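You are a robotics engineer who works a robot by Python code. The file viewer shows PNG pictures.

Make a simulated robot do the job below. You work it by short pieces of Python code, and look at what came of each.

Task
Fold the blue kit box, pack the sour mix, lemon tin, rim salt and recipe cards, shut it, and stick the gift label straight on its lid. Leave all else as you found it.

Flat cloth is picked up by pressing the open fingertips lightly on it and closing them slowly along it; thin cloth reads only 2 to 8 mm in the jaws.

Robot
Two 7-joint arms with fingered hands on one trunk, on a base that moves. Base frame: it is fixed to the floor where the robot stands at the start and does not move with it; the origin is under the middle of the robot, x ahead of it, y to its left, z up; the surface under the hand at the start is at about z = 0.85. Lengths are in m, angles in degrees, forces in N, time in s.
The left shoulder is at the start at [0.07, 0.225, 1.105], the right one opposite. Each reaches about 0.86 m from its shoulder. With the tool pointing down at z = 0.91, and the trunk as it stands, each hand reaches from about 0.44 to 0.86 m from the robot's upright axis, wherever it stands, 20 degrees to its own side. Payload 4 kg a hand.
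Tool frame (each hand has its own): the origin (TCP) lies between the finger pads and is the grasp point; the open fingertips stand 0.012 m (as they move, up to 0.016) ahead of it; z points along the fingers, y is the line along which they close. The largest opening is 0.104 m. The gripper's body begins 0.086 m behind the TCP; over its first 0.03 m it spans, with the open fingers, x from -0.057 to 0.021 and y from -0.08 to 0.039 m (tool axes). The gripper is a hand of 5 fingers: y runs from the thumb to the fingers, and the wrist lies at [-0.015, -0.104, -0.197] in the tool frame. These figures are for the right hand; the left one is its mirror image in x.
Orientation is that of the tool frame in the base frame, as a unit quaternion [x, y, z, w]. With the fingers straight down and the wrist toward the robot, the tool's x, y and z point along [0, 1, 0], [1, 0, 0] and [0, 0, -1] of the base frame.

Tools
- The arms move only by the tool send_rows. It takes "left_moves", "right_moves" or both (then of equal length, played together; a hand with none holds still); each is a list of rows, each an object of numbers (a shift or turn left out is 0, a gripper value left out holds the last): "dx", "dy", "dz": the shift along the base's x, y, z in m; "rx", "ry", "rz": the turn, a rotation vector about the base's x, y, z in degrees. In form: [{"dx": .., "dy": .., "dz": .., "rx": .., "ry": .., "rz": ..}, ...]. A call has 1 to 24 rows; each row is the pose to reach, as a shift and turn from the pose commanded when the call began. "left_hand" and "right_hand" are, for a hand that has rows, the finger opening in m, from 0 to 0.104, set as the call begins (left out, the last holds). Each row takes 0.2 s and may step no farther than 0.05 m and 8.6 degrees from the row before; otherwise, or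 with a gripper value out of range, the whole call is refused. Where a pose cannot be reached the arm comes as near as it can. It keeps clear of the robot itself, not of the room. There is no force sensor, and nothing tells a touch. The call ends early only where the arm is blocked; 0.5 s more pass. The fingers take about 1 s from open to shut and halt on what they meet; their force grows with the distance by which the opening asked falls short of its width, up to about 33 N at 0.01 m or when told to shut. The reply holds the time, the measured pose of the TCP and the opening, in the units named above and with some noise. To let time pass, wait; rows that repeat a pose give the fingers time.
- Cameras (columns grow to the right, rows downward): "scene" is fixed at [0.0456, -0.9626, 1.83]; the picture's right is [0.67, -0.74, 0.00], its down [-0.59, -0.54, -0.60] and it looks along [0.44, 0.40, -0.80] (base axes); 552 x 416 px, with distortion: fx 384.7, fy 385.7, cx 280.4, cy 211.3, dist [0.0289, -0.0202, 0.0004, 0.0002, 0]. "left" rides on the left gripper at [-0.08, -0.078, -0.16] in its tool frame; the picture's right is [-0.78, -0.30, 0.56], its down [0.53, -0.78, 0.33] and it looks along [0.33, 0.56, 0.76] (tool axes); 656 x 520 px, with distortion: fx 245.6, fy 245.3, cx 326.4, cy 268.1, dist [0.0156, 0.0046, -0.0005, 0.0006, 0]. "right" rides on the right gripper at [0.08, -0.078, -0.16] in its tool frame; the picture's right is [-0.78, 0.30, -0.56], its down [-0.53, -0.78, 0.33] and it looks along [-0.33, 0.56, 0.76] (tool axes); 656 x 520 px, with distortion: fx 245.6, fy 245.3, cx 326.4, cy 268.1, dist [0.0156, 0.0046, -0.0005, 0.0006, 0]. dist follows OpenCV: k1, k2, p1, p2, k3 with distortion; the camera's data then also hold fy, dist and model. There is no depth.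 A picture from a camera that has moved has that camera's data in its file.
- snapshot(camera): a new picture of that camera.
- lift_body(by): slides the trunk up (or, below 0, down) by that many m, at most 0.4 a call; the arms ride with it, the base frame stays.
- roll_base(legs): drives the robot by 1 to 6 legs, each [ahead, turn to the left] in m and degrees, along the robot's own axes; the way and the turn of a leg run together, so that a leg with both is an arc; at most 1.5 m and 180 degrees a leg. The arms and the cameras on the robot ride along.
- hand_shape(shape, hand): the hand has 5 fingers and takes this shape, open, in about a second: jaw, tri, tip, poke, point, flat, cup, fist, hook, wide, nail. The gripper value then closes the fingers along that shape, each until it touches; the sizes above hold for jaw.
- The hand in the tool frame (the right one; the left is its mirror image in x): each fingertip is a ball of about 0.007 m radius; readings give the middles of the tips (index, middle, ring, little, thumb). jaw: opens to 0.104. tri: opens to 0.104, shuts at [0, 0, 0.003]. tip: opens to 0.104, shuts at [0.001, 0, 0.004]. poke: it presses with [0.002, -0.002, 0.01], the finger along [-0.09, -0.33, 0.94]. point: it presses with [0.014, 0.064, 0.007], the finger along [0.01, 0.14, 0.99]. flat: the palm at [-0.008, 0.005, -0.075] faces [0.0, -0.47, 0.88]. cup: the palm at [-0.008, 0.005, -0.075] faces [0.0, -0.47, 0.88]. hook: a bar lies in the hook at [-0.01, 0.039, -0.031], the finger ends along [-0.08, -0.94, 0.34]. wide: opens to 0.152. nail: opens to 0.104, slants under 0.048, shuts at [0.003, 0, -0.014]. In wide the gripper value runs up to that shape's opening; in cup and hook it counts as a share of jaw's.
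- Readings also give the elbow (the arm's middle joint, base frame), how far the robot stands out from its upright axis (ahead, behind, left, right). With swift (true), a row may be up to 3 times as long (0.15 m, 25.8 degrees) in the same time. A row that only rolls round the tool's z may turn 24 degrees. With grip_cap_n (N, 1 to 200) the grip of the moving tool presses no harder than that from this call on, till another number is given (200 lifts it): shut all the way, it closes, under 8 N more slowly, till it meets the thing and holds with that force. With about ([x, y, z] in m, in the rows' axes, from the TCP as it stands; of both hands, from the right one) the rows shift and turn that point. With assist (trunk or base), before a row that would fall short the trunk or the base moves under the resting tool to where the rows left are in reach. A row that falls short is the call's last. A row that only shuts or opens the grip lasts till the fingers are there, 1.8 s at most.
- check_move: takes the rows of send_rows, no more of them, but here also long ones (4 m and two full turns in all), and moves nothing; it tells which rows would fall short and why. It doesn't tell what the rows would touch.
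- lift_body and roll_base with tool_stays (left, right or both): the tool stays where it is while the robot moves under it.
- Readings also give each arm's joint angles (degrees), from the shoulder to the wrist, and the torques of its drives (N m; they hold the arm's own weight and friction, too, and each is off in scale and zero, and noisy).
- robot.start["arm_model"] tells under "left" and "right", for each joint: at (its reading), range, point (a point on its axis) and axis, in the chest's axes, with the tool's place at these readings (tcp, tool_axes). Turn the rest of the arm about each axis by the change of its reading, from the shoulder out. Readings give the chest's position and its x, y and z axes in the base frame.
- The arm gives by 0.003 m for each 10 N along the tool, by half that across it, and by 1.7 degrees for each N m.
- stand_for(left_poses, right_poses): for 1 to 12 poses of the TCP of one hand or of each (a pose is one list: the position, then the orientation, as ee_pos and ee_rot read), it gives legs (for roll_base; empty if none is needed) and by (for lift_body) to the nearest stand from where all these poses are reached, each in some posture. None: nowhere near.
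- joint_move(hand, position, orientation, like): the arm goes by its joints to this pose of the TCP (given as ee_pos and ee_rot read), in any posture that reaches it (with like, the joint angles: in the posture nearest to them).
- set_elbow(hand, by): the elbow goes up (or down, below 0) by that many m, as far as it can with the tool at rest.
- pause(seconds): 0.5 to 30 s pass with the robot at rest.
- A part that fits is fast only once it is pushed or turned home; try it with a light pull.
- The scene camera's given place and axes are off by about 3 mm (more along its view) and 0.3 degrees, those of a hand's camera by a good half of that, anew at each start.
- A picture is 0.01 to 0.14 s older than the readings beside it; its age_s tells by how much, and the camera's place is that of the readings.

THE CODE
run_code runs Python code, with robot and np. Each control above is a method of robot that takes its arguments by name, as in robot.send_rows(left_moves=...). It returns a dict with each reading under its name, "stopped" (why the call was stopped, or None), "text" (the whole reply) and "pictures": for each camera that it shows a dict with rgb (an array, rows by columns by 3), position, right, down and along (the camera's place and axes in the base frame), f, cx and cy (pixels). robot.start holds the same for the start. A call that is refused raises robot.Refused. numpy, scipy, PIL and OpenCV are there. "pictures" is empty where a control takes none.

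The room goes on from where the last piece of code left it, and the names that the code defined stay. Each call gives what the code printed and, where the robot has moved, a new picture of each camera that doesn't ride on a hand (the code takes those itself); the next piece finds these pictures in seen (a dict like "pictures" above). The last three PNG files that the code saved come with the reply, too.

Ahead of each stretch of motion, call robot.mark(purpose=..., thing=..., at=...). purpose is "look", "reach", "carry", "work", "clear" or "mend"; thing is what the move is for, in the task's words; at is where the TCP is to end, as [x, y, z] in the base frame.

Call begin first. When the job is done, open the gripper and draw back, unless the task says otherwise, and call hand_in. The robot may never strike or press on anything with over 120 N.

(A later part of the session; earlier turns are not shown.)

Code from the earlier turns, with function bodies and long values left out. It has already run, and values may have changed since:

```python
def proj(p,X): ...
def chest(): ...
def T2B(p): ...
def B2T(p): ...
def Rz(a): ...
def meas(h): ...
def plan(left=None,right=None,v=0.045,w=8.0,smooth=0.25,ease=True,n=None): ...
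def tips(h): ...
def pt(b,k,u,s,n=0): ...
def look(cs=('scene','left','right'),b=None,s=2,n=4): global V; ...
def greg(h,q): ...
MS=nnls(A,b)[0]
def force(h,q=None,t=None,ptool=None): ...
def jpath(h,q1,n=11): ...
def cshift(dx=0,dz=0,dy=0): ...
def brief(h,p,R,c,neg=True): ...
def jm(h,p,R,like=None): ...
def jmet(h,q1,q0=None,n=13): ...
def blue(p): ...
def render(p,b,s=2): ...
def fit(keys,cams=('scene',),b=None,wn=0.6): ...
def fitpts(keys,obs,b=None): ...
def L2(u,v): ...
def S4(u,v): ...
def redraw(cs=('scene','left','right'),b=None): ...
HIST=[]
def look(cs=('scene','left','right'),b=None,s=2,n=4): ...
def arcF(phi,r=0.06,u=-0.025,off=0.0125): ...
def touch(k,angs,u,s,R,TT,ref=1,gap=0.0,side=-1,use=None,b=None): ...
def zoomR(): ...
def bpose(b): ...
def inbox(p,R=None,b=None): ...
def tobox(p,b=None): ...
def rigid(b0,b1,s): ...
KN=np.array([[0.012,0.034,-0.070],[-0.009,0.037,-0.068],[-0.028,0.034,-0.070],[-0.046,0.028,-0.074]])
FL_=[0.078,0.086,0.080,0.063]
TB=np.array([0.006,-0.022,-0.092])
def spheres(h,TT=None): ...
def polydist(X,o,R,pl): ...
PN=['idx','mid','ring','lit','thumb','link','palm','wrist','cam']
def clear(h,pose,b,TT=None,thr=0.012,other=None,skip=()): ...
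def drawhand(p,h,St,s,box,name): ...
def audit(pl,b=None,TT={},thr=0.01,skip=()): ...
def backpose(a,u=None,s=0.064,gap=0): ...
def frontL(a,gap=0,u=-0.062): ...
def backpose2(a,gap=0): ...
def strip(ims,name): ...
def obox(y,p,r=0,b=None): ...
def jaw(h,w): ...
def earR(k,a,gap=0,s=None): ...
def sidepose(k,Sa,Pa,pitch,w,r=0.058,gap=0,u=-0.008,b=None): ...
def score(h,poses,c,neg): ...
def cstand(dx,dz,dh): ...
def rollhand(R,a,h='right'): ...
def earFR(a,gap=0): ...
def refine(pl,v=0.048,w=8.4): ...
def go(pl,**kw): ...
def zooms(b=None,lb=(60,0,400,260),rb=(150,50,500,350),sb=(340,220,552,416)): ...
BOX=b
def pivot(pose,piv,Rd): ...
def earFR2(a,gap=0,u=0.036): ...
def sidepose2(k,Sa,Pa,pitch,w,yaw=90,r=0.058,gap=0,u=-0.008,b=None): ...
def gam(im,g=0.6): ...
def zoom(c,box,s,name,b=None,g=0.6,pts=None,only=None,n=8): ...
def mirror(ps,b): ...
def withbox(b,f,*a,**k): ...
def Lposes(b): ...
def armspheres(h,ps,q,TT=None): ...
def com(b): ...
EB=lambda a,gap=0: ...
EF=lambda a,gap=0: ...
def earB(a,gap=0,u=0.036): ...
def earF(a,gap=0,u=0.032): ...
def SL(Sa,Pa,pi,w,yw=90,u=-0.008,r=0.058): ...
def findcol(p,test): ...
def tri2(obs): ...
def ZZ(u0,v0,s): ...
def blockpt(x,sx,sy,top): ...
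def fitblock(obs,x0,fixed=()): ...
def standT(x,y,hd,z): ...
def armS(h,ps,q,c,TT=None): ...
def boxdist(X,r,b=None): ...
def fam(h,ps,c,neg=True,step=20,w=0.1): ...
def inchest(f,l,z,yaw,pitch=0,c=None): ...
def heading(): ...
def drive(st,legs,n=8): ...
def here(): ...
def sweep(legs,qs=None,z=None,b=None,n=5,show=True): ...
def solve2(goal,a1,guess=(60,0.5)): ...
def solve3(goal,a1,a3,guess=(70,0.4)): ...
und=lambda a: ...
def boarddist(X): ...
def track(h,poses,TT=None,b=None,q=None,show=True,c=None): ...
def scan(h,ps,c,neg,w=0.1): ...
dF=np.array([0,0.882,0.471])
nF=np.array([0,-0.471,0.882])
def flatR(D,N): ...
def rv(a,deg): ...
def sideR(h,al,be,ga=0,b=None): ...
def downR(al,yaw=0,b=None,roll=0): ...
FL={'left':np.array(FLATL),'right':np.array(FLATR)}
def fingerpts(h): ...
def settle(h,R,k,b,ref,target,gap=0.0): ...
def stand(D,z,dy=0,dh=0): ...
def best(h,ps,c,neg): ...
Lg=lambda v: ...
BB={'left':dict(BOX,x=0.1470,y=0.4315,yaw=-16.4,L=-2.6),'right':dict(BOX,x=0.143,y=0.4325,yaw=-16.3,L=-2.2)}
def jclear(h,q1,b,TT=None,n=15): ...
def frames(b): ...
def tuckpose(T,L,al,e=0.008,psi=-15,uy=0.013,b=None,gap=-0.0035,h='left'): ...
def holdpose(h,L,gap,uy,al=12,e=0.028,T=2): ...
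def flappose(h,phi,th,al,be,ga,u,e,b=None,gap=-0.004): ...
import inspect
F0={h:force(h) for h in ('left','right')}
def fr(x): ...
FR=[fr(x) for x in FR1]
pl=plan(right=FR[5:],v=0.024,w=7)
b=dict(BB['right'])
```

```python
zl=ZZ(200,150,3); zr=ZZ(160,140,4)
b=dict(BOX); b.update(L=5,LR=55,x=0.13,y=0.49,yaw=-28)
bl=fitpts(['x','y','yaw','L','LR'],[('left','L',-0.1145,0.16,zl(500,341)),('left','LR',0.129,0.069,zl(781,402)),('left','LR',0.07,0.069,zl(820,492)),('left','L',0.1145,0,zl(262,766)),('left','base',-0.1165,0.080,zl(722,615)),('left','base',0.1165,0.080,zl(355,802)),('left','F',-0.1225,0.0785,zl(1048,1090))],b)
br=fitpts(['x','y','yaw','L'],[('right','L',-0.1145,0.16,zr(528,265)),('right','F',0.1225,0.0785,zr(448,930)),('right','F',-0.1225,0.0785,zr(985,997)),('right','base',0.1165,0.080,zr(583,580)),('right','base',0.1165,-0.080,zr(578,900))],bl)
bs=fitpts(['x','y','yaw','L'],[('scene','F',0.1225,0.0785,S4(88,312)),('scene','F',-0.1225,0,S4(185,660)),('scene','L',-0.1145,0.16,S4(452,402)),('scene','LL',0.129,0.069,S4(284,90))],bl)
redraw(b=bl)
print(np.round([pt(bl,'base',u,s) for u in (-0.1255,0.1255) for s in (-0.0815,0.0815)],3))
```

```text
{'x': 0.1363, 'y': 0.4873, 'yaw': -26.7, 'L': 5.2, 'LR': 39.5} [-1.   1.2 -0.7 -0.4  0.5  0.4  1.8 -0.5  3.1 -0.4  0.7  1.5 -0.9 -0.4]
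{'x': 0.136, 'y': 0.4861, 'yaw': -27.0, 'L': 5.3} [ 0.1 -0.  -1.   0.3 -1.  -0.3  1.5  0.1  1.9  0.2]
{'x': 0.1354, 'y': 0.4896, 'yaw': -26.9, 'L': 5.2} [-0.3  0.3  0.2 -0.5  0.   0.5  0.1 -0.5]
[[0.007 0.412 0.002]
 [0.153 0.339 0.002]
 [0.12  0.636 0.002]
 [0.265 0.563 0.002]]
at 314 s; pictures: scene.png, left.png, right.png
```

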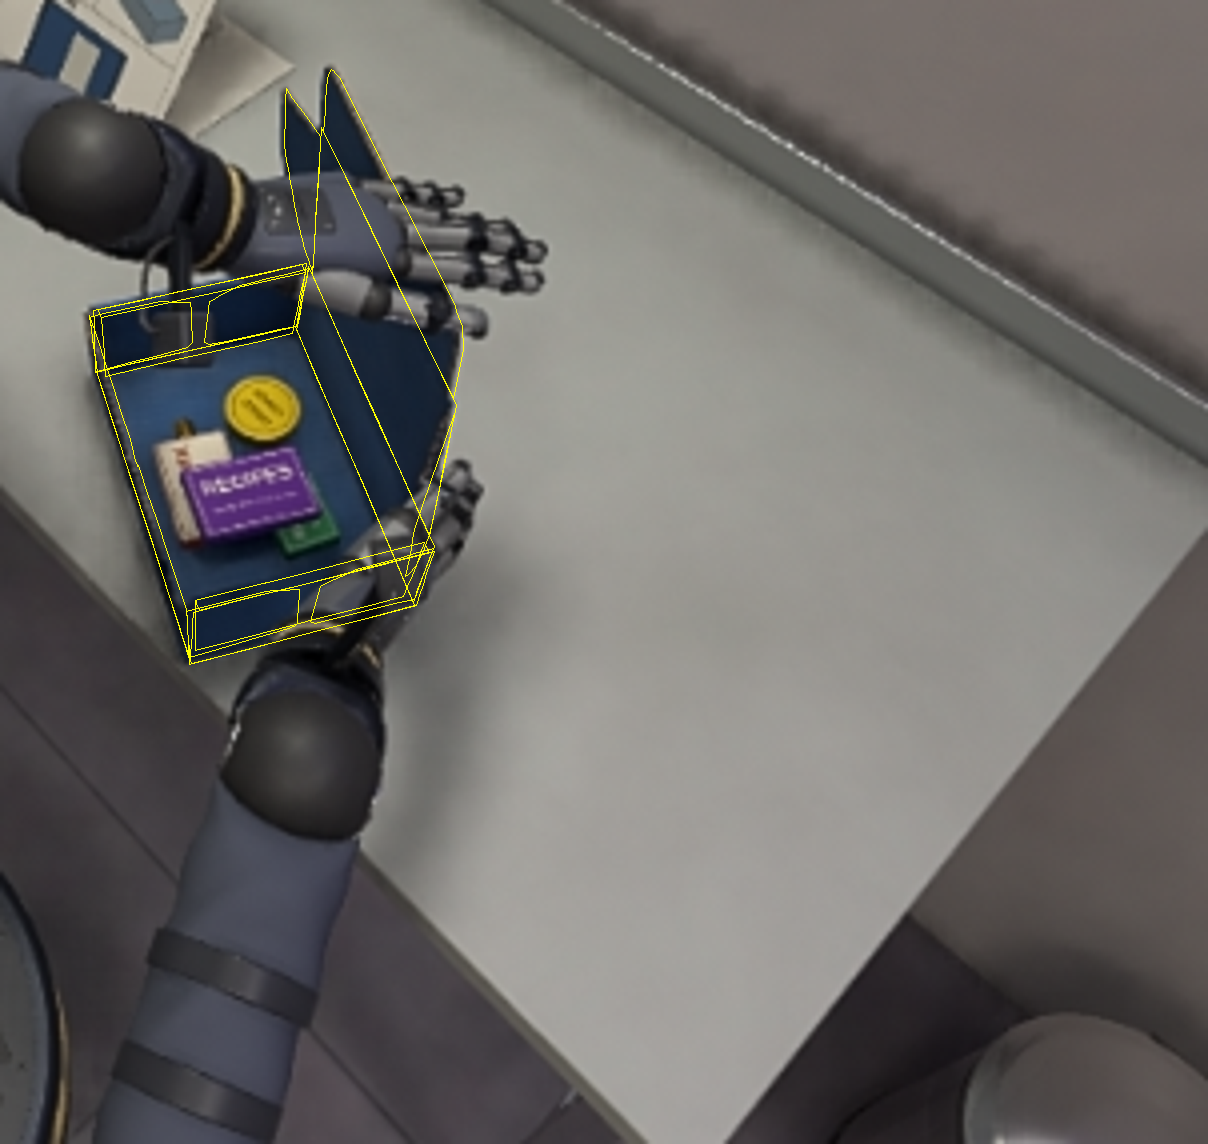

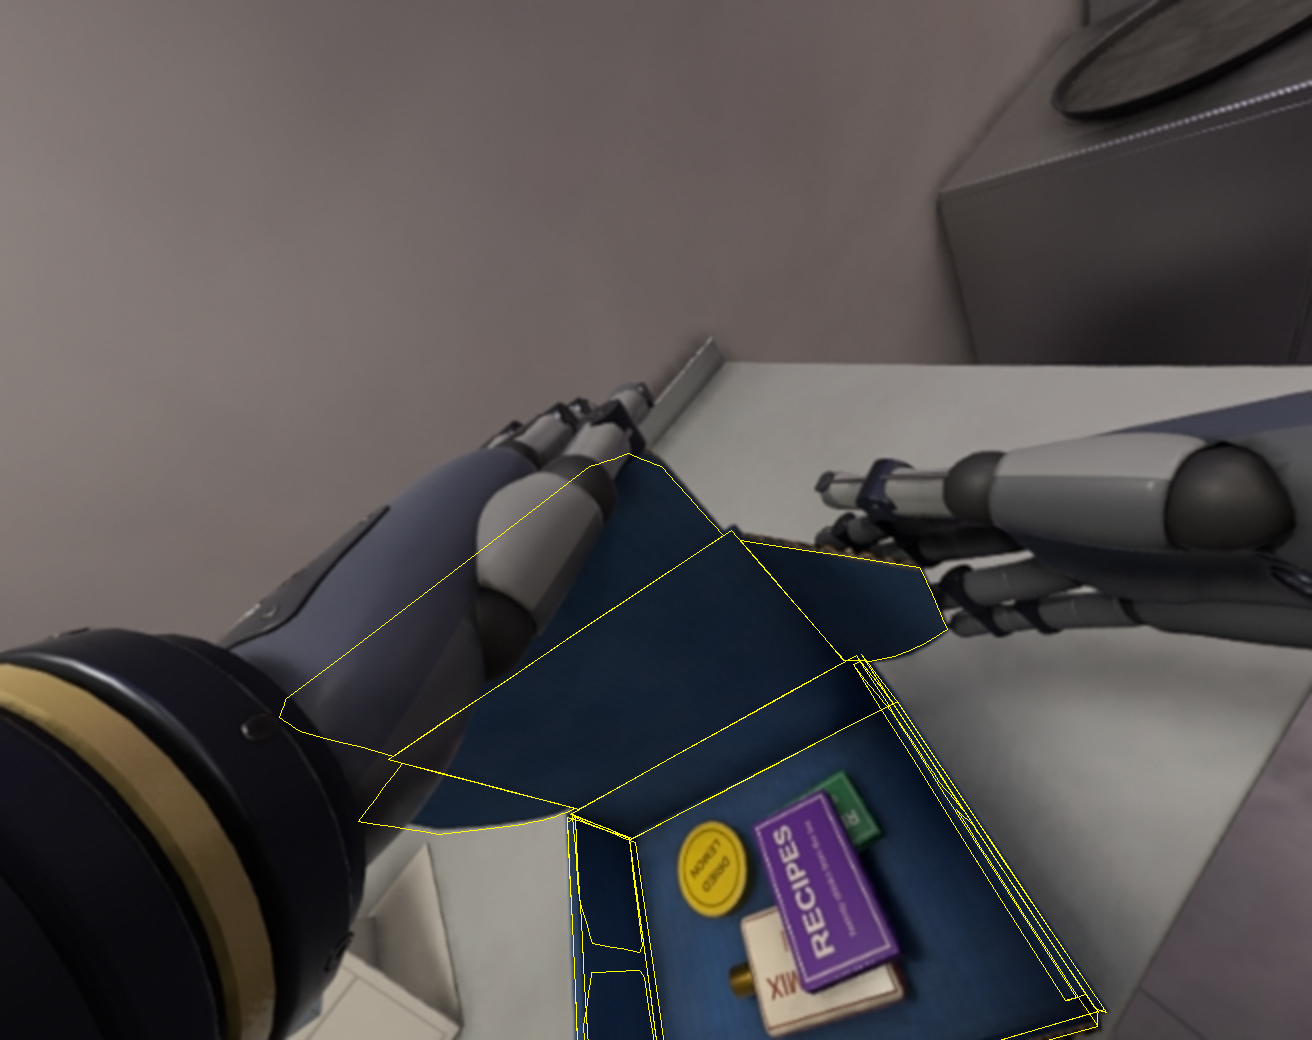

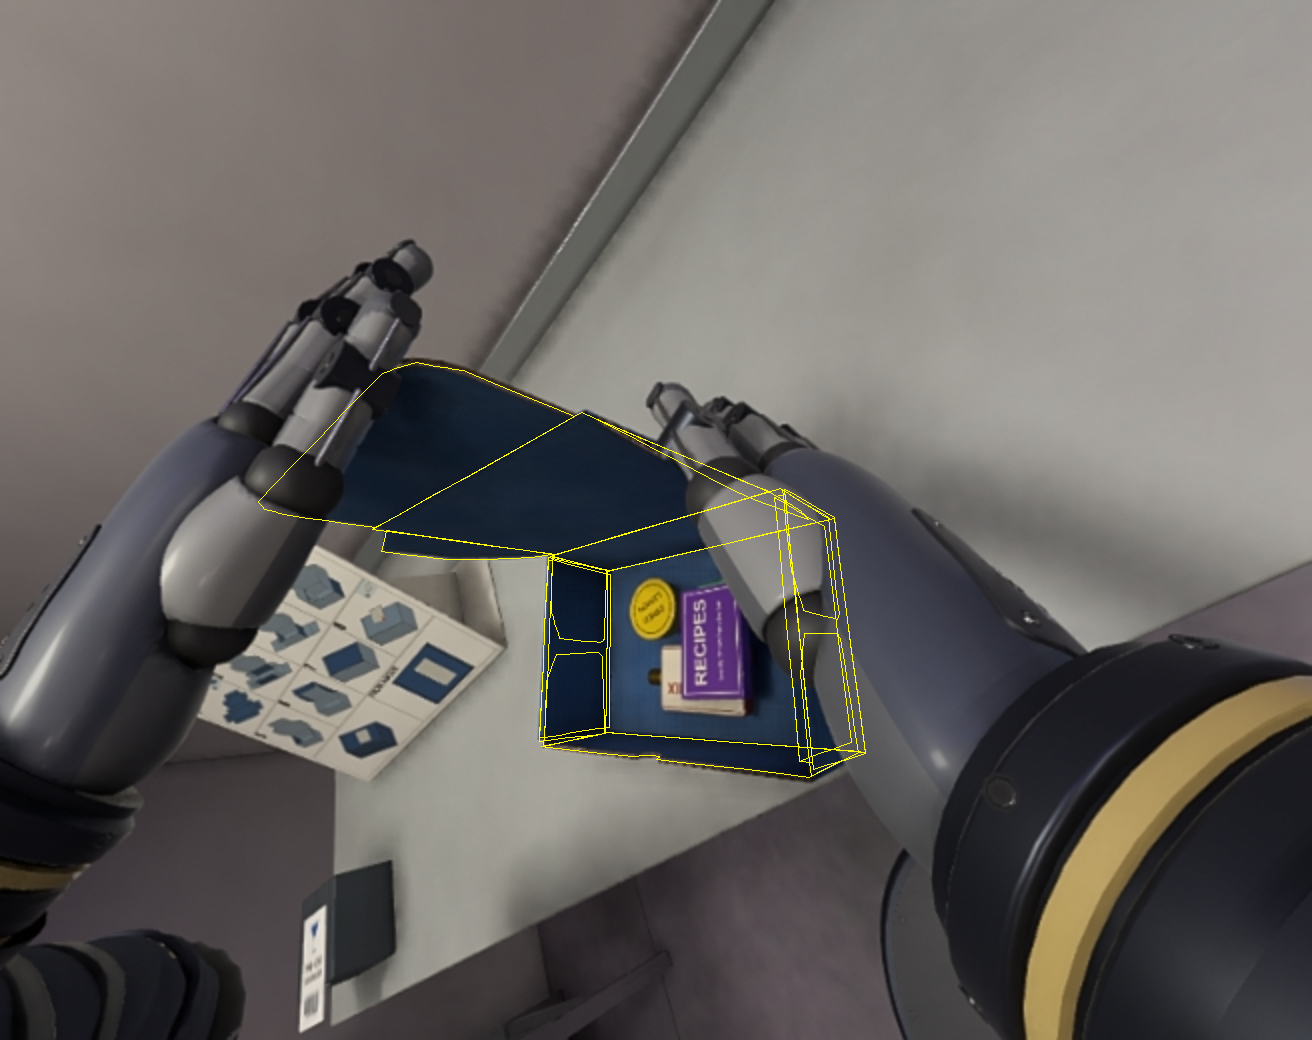

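```python
Vnow=dict(V); BBold={h:dict(BB[h]) for h in BB}
for i,obs in ((-3,[(533,218),(737,162),(768,258)]),(-2,[(545,230),(786,278),(817,368)])):
    V=HIST[i][0]; b=dict(BBold['left']); b.update(L=6,LR=20)
    fitpts(['x','y','yaw','L','LR'],[('left','L',-0.1145,0.16,zl(*obs[0])),('left','LR',0.129,0.069,zl(*obs[1])),('left','LR',0.07,0.069,zl(*obs[2])),('left','L',0.1145,0,zl(320,733)),('left','base',-0.1165,0.080,zl(742,520)),('left','base',0.1165,0.080,zl(413,776)),('left','F',-0.1225,0.0785,zl(1090,764))],b)
V=Vnow
BOX.update(x=0.136,y=0.4875,yaw=-26.9,L=5.2,LR=39.5)
BB['left']=dict(bl); BB['right']=dict(br)
for h in ('left','right'):
    print(h,np.round(tobox(tips(h),BOX),3) if callable(tips) else None)
o,Rk,_=frames(br)['LR']; print(np.round((tips('right')-o)@Rk,4))
for i in (-4,-3,-2,-1):
    s=HIST[i][1]; print(s['right_joint angles'],s['right_joint torques'],np.round(greg('right',s['right_joint angles'])@MS-np.array(s['right_joint torques']),2))
print(FL, dF, nF, PN)
```

```text
{'x': 0.1468, 'y': 0.4333, 'yaw': -16.0, 'L': 5.1, 'LR': 7.2} [ 0.4  1.  -1.5 -1.3  1.3  1.5  2.2 -1.3 -1.2 -0.4 -0.4  1.   0.   0.1]
{'x': 0.1489, 'y': 0.4311, 'yaw': -15.9, 'L': 7.7, 'LR': 52.4} [-0.2 -0.3  0.2 -1.4  0.5  1.7  2.  -1.1 -1.2  0.1 -0.6  1.5 -0.5  0.1]
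left [[ 0.12  -0.091  0.302]
 [ 0.133 -0.07   0.3  ]
 [ 0.123 -0.047  0.296]
 [ 0.102 -0.022  0.303]
 [ 0.073 -0.114  0.313]]
right [[ 0.08  -0.147  0.189]
 [ 0.079 -0.148  0.164]
 [ 0.06  -0.155  0.15 ]
 [ 0.035 -0.175  0.142]
 [ 0.058 -0.161  0.235]]
[[ 0.1082  0.0216 -0.0221]
 [ 0.0841  0.0241 -0.0209]
 [ 0.0705  0.0425 -0.0101]
 [ 0.065   0.0745 -0.0029]
 [ 0.1562  0.0444 -0.0168]]
[33.2, 42.0, -27.5, 73.9, 110.1, -76.5, 23.7] [13.13, 6.1, 5.45, 4.43, 1.01, 0.11, -0.24] [-0.05  0.81 -0.06 -0.34 -0.03  0.09  0.2 ]
[28.6, 44.1, -26.4, 81.0, 110.2, -73.5, 26.1] [12.05, 6.51, 5.81, 4.4, 1.03, -0.03, -0.24] [ 0.04  0.79 -0.25 -0.35 -0.08  0.27  0.2 ]
[10.6, 51.5, -22.9, 106.7, 101.7, -49.9, 44.1] [7.98, 7.16, 5.32, 6.11, 1.02, 0.19, -0.23] [ 0.43  0.97  0.31 -1.95 -0.37  0.35  0.19]
[0.9, 41.1, -25.3, 125.1, 45.4, -39.8, 95.2] [5.99, 4.01, 3.86, 6.41, 0.12, 1.07, -0.17] [ 0.31  1.31  0.22 -0.99 -0.07 -0.04  0.14]
{'left': array([[-0.0113,  0.0953, -0.0215],
       [ 0.0113,  0.1057, -0.0183],
       [ 0.033 ,  0.097 , -0.024 ],
       [ 0.0548,  0.0764, -0.0355],
       [-0.0411,  0.0557, -0.0475]]), 'right': array([[ 0.0116,  0.0959, -0.0245],
       [-0.0098,  0.1061, -0.0191],
       [-0.0327,  0.0978, -0.0236],
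       [-0.0547,  0.0728, -0.0326],
       [ 0.04  ,  0.0574, -0.0467]])} [0.    0.882 0.471] [ 0.    -0.471  0.882] ['idx', 'mid', 'ring', 'lit', 'thumb', 'link', 'palm', 'wrist', 'cam']
at 314 s; pictures: none, as the robot has not moved
```

```python
print(len(HIST))
c=[]
for i,(v,s,b) in enumerate(HIST):
    if i<len(HIST)-45: continue
    for cam in ('left','right'):
        for sg in (1,-1):
            try: P=T2B(pt(b,'L',sg*0.1145,0))
            except Exception as e: continue
            p=v[cam]; d=P-np.array(p['position']); 
            if d@np.array(p['along'])<0.05: continue
            uv=proj(p,P)
            if 20<uv[0]<636 and 20<uv[1]<500: c.append((round(np.linalg.norm(d),3),i,cam,sg,np.round(uv).astype(int).tolist(),np.round(tobox(B2T(np.array(p['position'])),b),2).tolist(),b['L']))
for x in sorted(c)[:40]: print(x)
```

```text
81
(np.float64(0.181), 61, 'left', 1, [221, 466], [-0.07, 0.12, 0.17], -1.9)
(np.float64(0.196), 60, 'left', 1, [251, 457], [-0.08, 0.12, 0.19], -1.9)
(np.float64(0.203), 38, 'right', -1, [496, 494], [-0.1, -0.11, 0.17], -4)
(np.float64(0.204), 40, 'right', -1, [492, 492], [-0.1, -0.11, 0.17], -4)
(np.float64(0.205), 36, 'right', -1, [491, 488], [-0.1, -0.11, 0.18], -4)
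(np.float64(0.205), 37, 'right', -1, [494, 492], [-0.1, -0.11, 0.17], -4)
(np.float64(0.205), 39, 'right', -1, [492, 493], [-0.1, -0.11, 0.18], -4)
(np.float64(0.21), 43, 'right', -1, [487, 407], [-0.1, -0.14, 0.17], -1.9)
(np.float64(0.21), 44, 'right', -1, [487, 407], [-0.1, -0.14, 0.17], -1.9)
(np.float64(0.216), 43, 'left', 1, [201, 348], [-0.08, 0.19, 0.19], -1.9)
(np.float64(0.216), 44, 'left', 1, [201, 348], [-0.08, 0.19, 0.19], -1.9)
(np.float64(0.217), 45, 'left', 1, [203, 352], [-0.08, 0.19, 0.2], -1.9)
(np.float64(0.231), 40, 'left', 1, [202, 325], [-0.09, 0.2, 0.21], -4)
(np.float64(0.239), 46, 'left', 1, [297, 126], [0.26, 0.23, 0.19], -1.9)
(np.float64(0.24), 41, 'left', 1, [200, 304], [-0.09, 0.22, 0.21], -4)
(np.float64(0.243), 66, 'left', -1, [206, 270], [-0.08, 0.04, 0.17], -1.9)
(np.float64(0.251), 65, 'left', -1, [228, 275], [-0.08, 0.04, 0.19], -1.9)
(np.float64(0.253), 42, 'left', 1, [197, 281], [-0.09, 0.24, 0.22], -4)
(np.float64(0.259), 39, 'left', 1, [257, 356], [-0.12, 0.22, 0.2], -4)
(np.float64(0.266), 37, 'left', 1, [251, 351], [-0.08, 0.3, 0.18], -4)
(np.float64(0.267), 71, 'left', -1, [200, 270], [-0.09, 0.05, 0.19], -1.9)
(np.float64(0.291), 69, 'left', 1, [210, 170], [-0.08, 0.33, 0.17], -1.9)
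(np.float64(0.294), 42, 'right', 1, [459, 207], [-0.1, -0.1, 0.17], -4)
(np.float64(0.294), 57, 'right', 1, [488, 265], [-0.12, -0.07, 0.18], -1.9)
(np.float64(0.294), 58, 'right', 1, [488, 265], [-0.12, -0.07, 0.18], -1.9)
(np.float64(0.296), 41, 'right', 1, [460, 207], [-0.1, -0.1, 0.17], -4)
(np.float64(0.298), 56, 'right', 1, [476, 267], [-0.12, -0.07, 0.19], -1.9)
(np.float64(0.298), 61, 'left', -1, [209, 201], [-0.07, 0.12, 0.17], -1.9)
(np.float64(0.299), 38, 'right', 1, [463, 203], [-0.1, -0.11, 0.17], -4)
(np.float64(0.3), 39, 'right', 1, [463, 204], [-0.1, -0.11, 0.18], -4)
(np.float64(0.3), 40, 'right', 1, [461, 204], [-0.1, -0.11, 0.17], -4)
(np.float64(0.301), 36, 'right', 1, [461, 203], [-0.1, -0.11, 0.18], -4)
(np.float64(0.301), 37, 'right', 1, [462, 205], [-0.1, -0.11, 0.17], -4)
(np.float64(0.305), 70, 'left', 1, [237, 192], [-0.09, 0.33, 0.21], -1.9)
(np.float64(0.307), 60, 'left', -1, [226, 213], [-0.08, 0.12, 0.19], -1.9)
(np.float64(0.308), 68, 'left', 1, [240, 190], [-0.09, 0.34, 0.21], -1.9)
(np.float64(0.331), 43, 'right', 1, [458, 177], [-0.1, -0.14, 0.17], -1.9)
(np.float64(0.331), 44, 'right', 1, [458, 177], [-0.1, -0.14, 0.17], -1.9)
(np.float64(0.345), 80, 'right', -1, [401, 203], [-0.11, -0.2, 0.36], -1.9)
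(np.float64(0.347), 78, 'right', -1, [373, 245], [0.04, -0.32, 0.36], -1.9)
at 314 s; pictures: none, as the robot has not moved
```

```python
from PIL import Image
def crop(p,uv,r=40,s=8,g=0.5):
    a=np.asarray(p['rgb']).astype(np.uint8); im=Image.fromarray(a).crop((uv[0]-r,uv[1]-r,uv[0]+r,uv[1]+r)).resize((2*r*s,2*r*s),Image.BICUBIC)
    return gam(im,g)
sel=[(61,'left',(221,466)),(44,'right',(487,407)),(44,'left',(201,348)),(46,'left',(297,126))]
W=Image.new('RGB',(1280,1280))
for k,(i,cam,uv) in enumerate(sel): W.paste(crop(HIST[i][0][cam],uv),(640*(k%2),640*(k//2)))
W.save('a.png')
sel=[(66,'left',(206,270)),(79,'left',(431,298)),(69,'left',(210,170)),(41,'left',(200,304))]
W=Image.new('RGB',(1280,1280))
for k,(i,cam,uv) in enumerate(sel): W.paste(crop(HIST[i][0][cam],uv),(640*(k%2),640*(k//2)))
W.save('b.png')
```

```text
at 314 s; pictures: a.png, b.png
```

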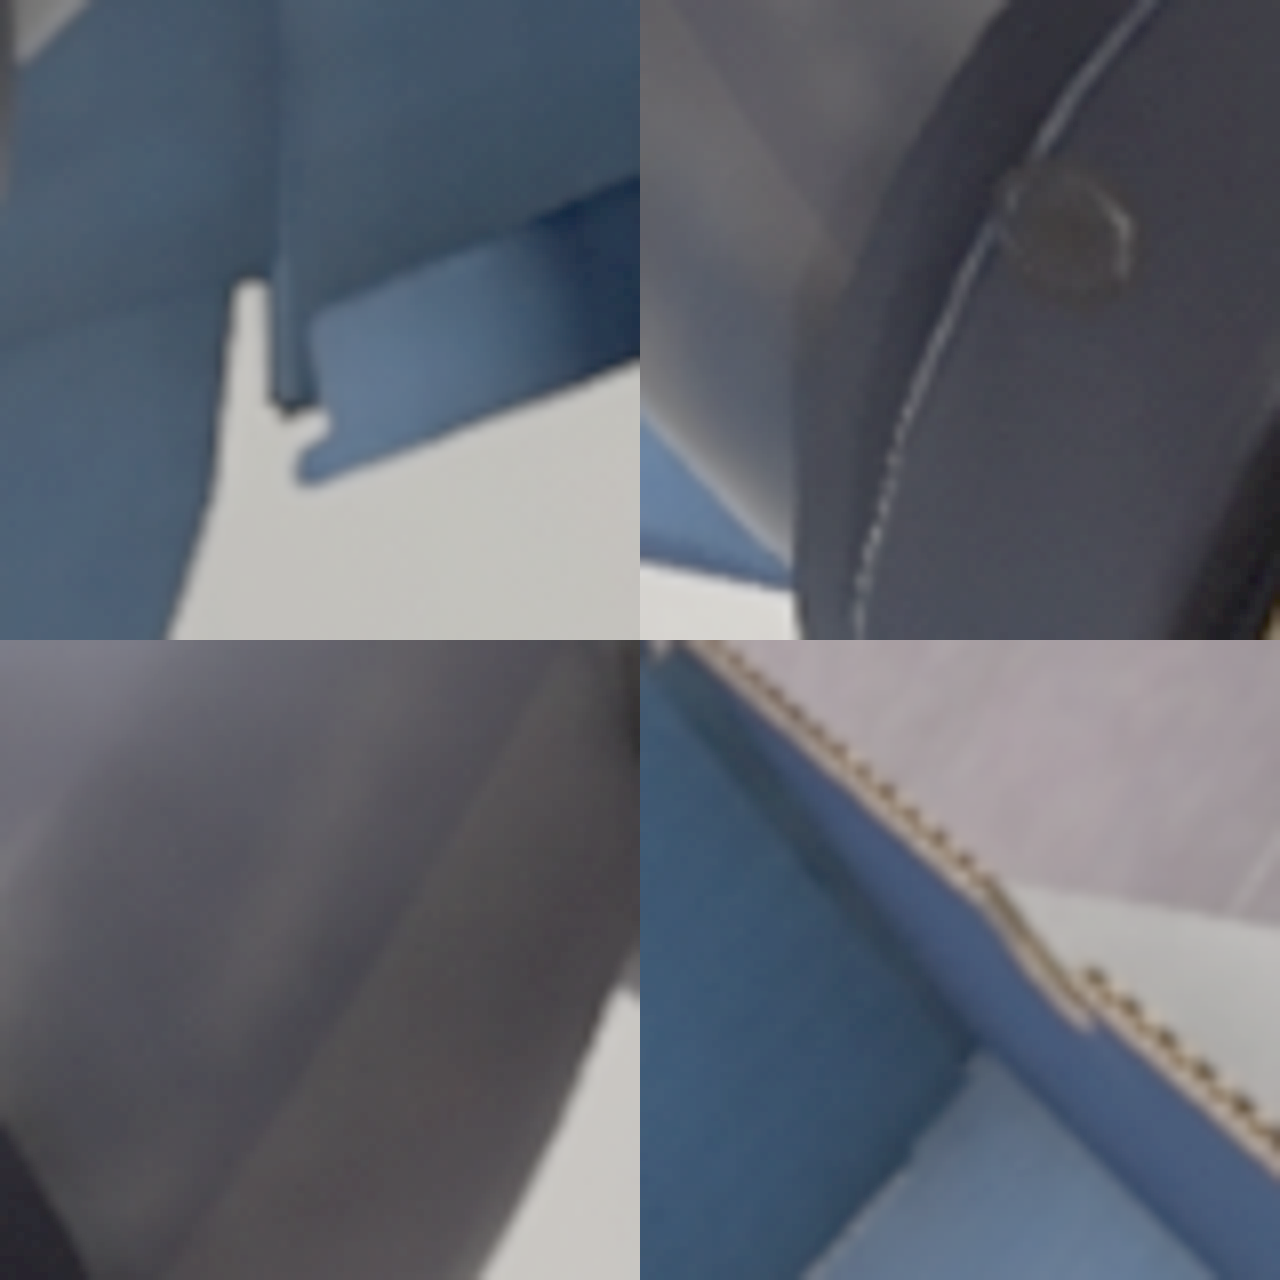

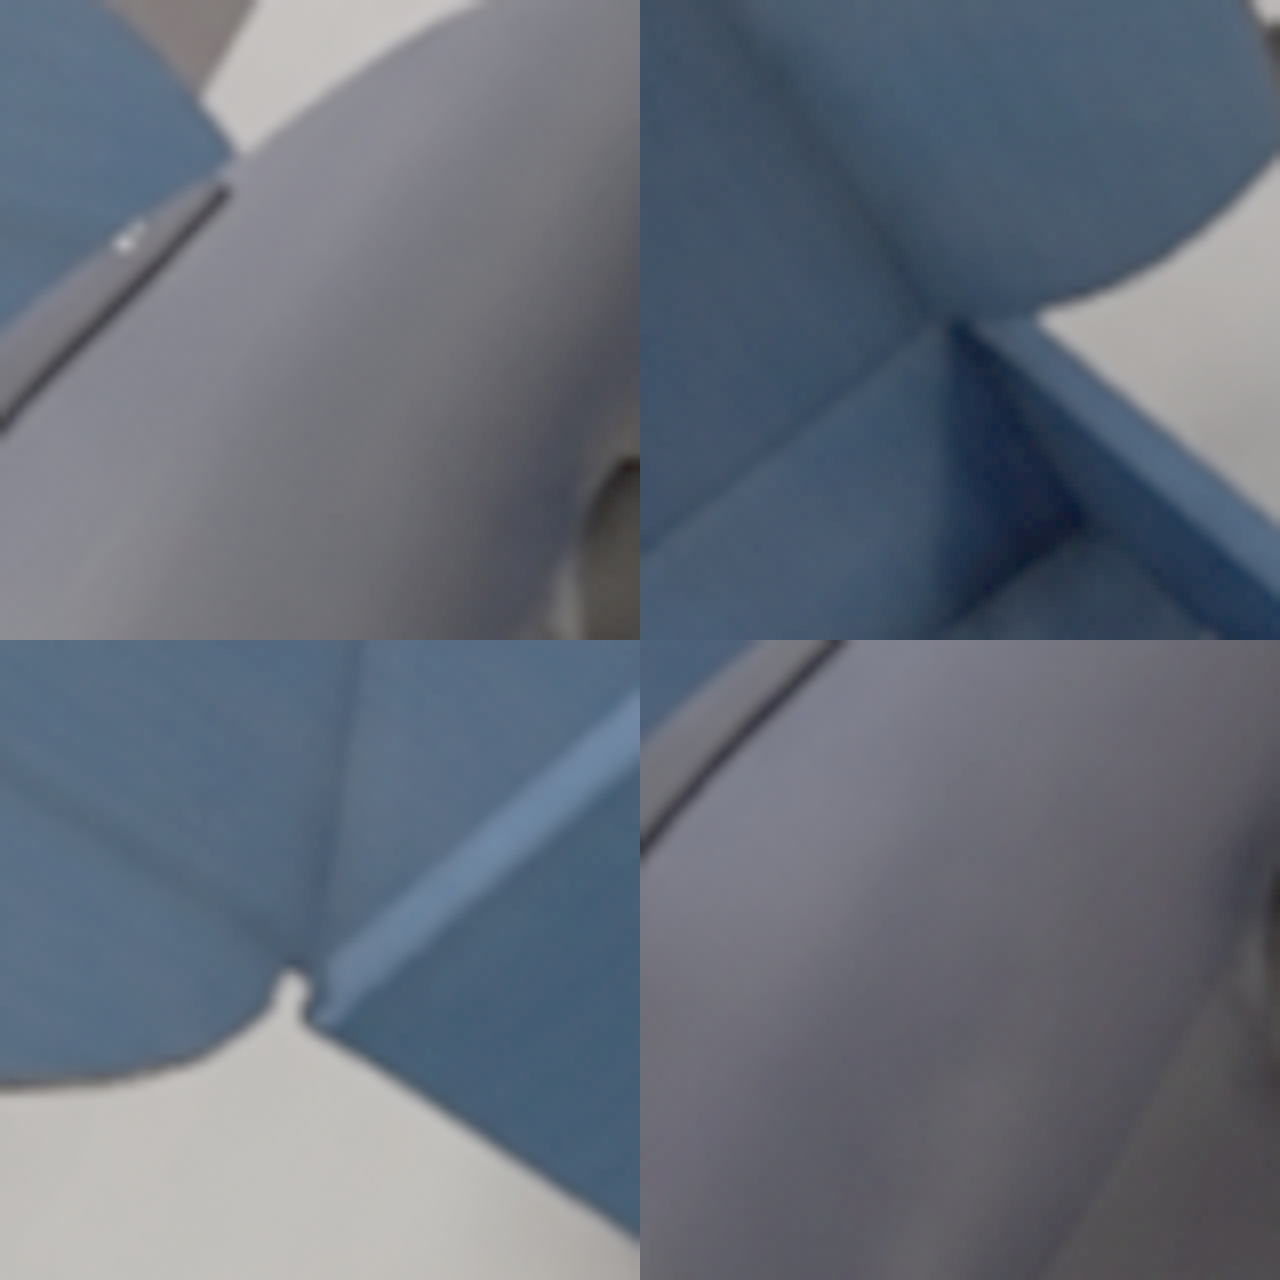

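```python
for ps,ph in zip(FR,[0,12,25,38,51,64,77,89,101]):
    bb=dict(BBold['right']); bb.update(L=7.7,LR=ph); o,Rk,pg=frames(bb)['LR']
    t=(ps[0]+FL['right']@ps[1].T-o)@Rk; D=ps[1]@dF; Db=Rz(-bb['yaw'])@D
    print(ph,np.round(t[:4]*1000).astype(int).tolist(),'al %.0f be %.0f'%(np.degrees(np.arctan2(Db[1],Db[0])),np.degrees(np.arcsin(-Db[2]))))
```

```text
0 [[110, 53, -24], [86, 53, -21], [72, 69, -8], [69, 95, 15]] al 55 be 30
12 [[110, 50, -18], [86, 51, -15], [72, 69, -5], [69, 99, 12]] al 54 be 30
25 [[110, 47, -14], [86, 49, -11], [72, 68, -5], [69, 101, 6]] al 52 be 30
38 [[110, 45, -10], [86, 47, -8], [72, 68, -5], [69, 101, 1]] al 48 be 30
51 [[113, 42, -8], [89, 45, -6], [75, 66, -6], [73, 100, -4]] al 42 be 30
64 [[113, 42, -7], [89, 45, -6], [76, 66, -8], [73, 100, -9]] al 35 be 30
77 [[113, 42, -5], [89, 46, -5], [76, 66, -10], [74, 100, -15]] al 28 be 30
89 [[113, 43, -5], [89, 46, -5], [76, 66, -12], [74, 99, -21]] al 23 be 30
101 [[113, 43, -4], [89, 46, -5], [76, 65, -15], [74, 96, -29]] al 20 be 30
at 314 s; pictures: none, as the robot has not moved
```

```python
print(KN,TB,FL_)
Pp=np.array([0,0.005,-0.075])
def hsph(h):
    sp=spheres(h,FL[h]); out=[sp]
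    for i in range(5):      # denser along the fingers
        seg=sp[i*8:(i+1)*8]; out+= [np.c_[(seg[:-1,:4]*(1-t)+seg[1:,:4]*t),seg[:-1,4]] for t in (0.33,0.67)]
    pm=sp[40:51]
    for i in range(len(pm)):
        for j in range(i):
            if np.linalg.norm(pm[i,:3]-pm[j,:3])<0.03: out.append(np.r_[(pm[i,:4]+pm[j,:4])/2,6][None])
    return np.vstack(out)
HS={h:hsph(h) for h in ('left','right')}
def gapto(h,pose,b,keys):
    sp=HS[h]; X=pose[0]+sp[:,:3]@pose[1].T; fr_=frames(b); best=(9,None,None)
    for k in keys:
        o,Rk,pg=fr_[k]; d=polydist(X,o,Rk,pg)-sp[:,3]-0.0013; i=d.argmin()
        if d[i]<best[0]: best=(d[i],k,i)
    return best
def touch(h,R,p0,dirn,b,keys,push=0.0,back=0.06):
    "come in along dirn until the hand touches; then go on by push"
    p=np.asarray(p0,float)-dirn*back
    for it in range(80):
        d,k,i=gapto(h,(p,R),b,keys)
        if d<2e-5: break
        p=p+dirn*d
        if (p-p0)@dirn>0.1: raise RuntimeError('miss')
    s=HS[h][i]; info=(k,PN[int(s[4])],'d %.3f x %.3f'%((s[:3]-Pp)@dF,s[0]),np.round(((p+R@s[:3])-frames(b)[k][0])@frames(b)[k][1],3).tolist())
    return (p+dirn*push,R),info
def toppose(h,T,L,al,d,uy,psi,push=0.0,b=None):
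    bb=dict(b or BB[h]); bb.update(T=T,L=L); R=downR(al,0,bb); R=rv(R@nF,-psi)@R
    ref=Pp+dF*d+np.array([-0.012 if h=='right' else 0.012,0,0])
    ps,info=touch(h,R,pt(bb,'T',uy,0.069)-R@ref,R@nF,bb,['T'],push); return ps,bb,info
sp=HS['left']; dn=np.c_[(sp[:,:3]-Pp)@dF,(sp[:,:3]-Pp)@nF+sp[:,3],sp[:,0]]
for d0 in np.arange(-0.12,0.13,0.015):
    m=abs(dn[:,0]-d0)<0.0076
    if m.any(): i=np.where(m)[0][dn[m,1].argmax()]; print('%.3f n %.4f x %.3f'%(d0,dn[i,1],dn[i,2]),PN[int(sp[i,4])])
print(here(),heading(),chest()[0])
```

```text
[[ 0.012  0.034 -0.07 ]
 [-0.009  0.037 -0.068]
 [-0.028  0.034 -0.07 ]
 [-0.046  0.028 -0.074]] [ 0.006 -0.022 -0.092] [0.078, 0.086, 0.08, 0.063]
-0.120 n -0.0015 x 0.015 wrist
-0.090 n 0.0112 x 0.015 wrist
-0.075 n 0.0117 x 0.015 wrist
-0.060 n 0.0117 x 0.015 wrist
-0.045 n -0.0020 x 0.034 palm
-0.030 n 0.0176 x -0.009 link
-0.015 n 0.0210 x -0.014 link
0.000 n 0.0237 x -0.021 link
0.015 n 0.0218 x -0.023 link
0.030 n 0.0177 x -0.028 link
0.045 n 0.0156 x -0.034 link
0.060 n 0.0099 x -0.039 link
0.075 n 0.0095 x -0.012 link
0.090 n 0.0122 x -0.011 link
0.105 n 0.0120 x -0.011 link
0.120 n 0.0096 x 0.011 mid
(np.float64(-0.3503419652999888), np.float64(0.567337545523439), np.float64(-14.81093931457398)) -14.81093931457398 [ 0.0685 -0.5032  1.3474]
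at 314 s; pictures: none, as the robot has not moved
```

```python
zoom(HIST[-3][0]['right'],(0,100,260,400),4,'a.png',None)
zoom(HIST[-5][0]['left'],(400,0,656,220),5,'b.png',None)
zoom('right',(0,100,260,420),4,'c.png',None)
```

```text
at 314 s; pictures: a.png, b.png, c.png
```

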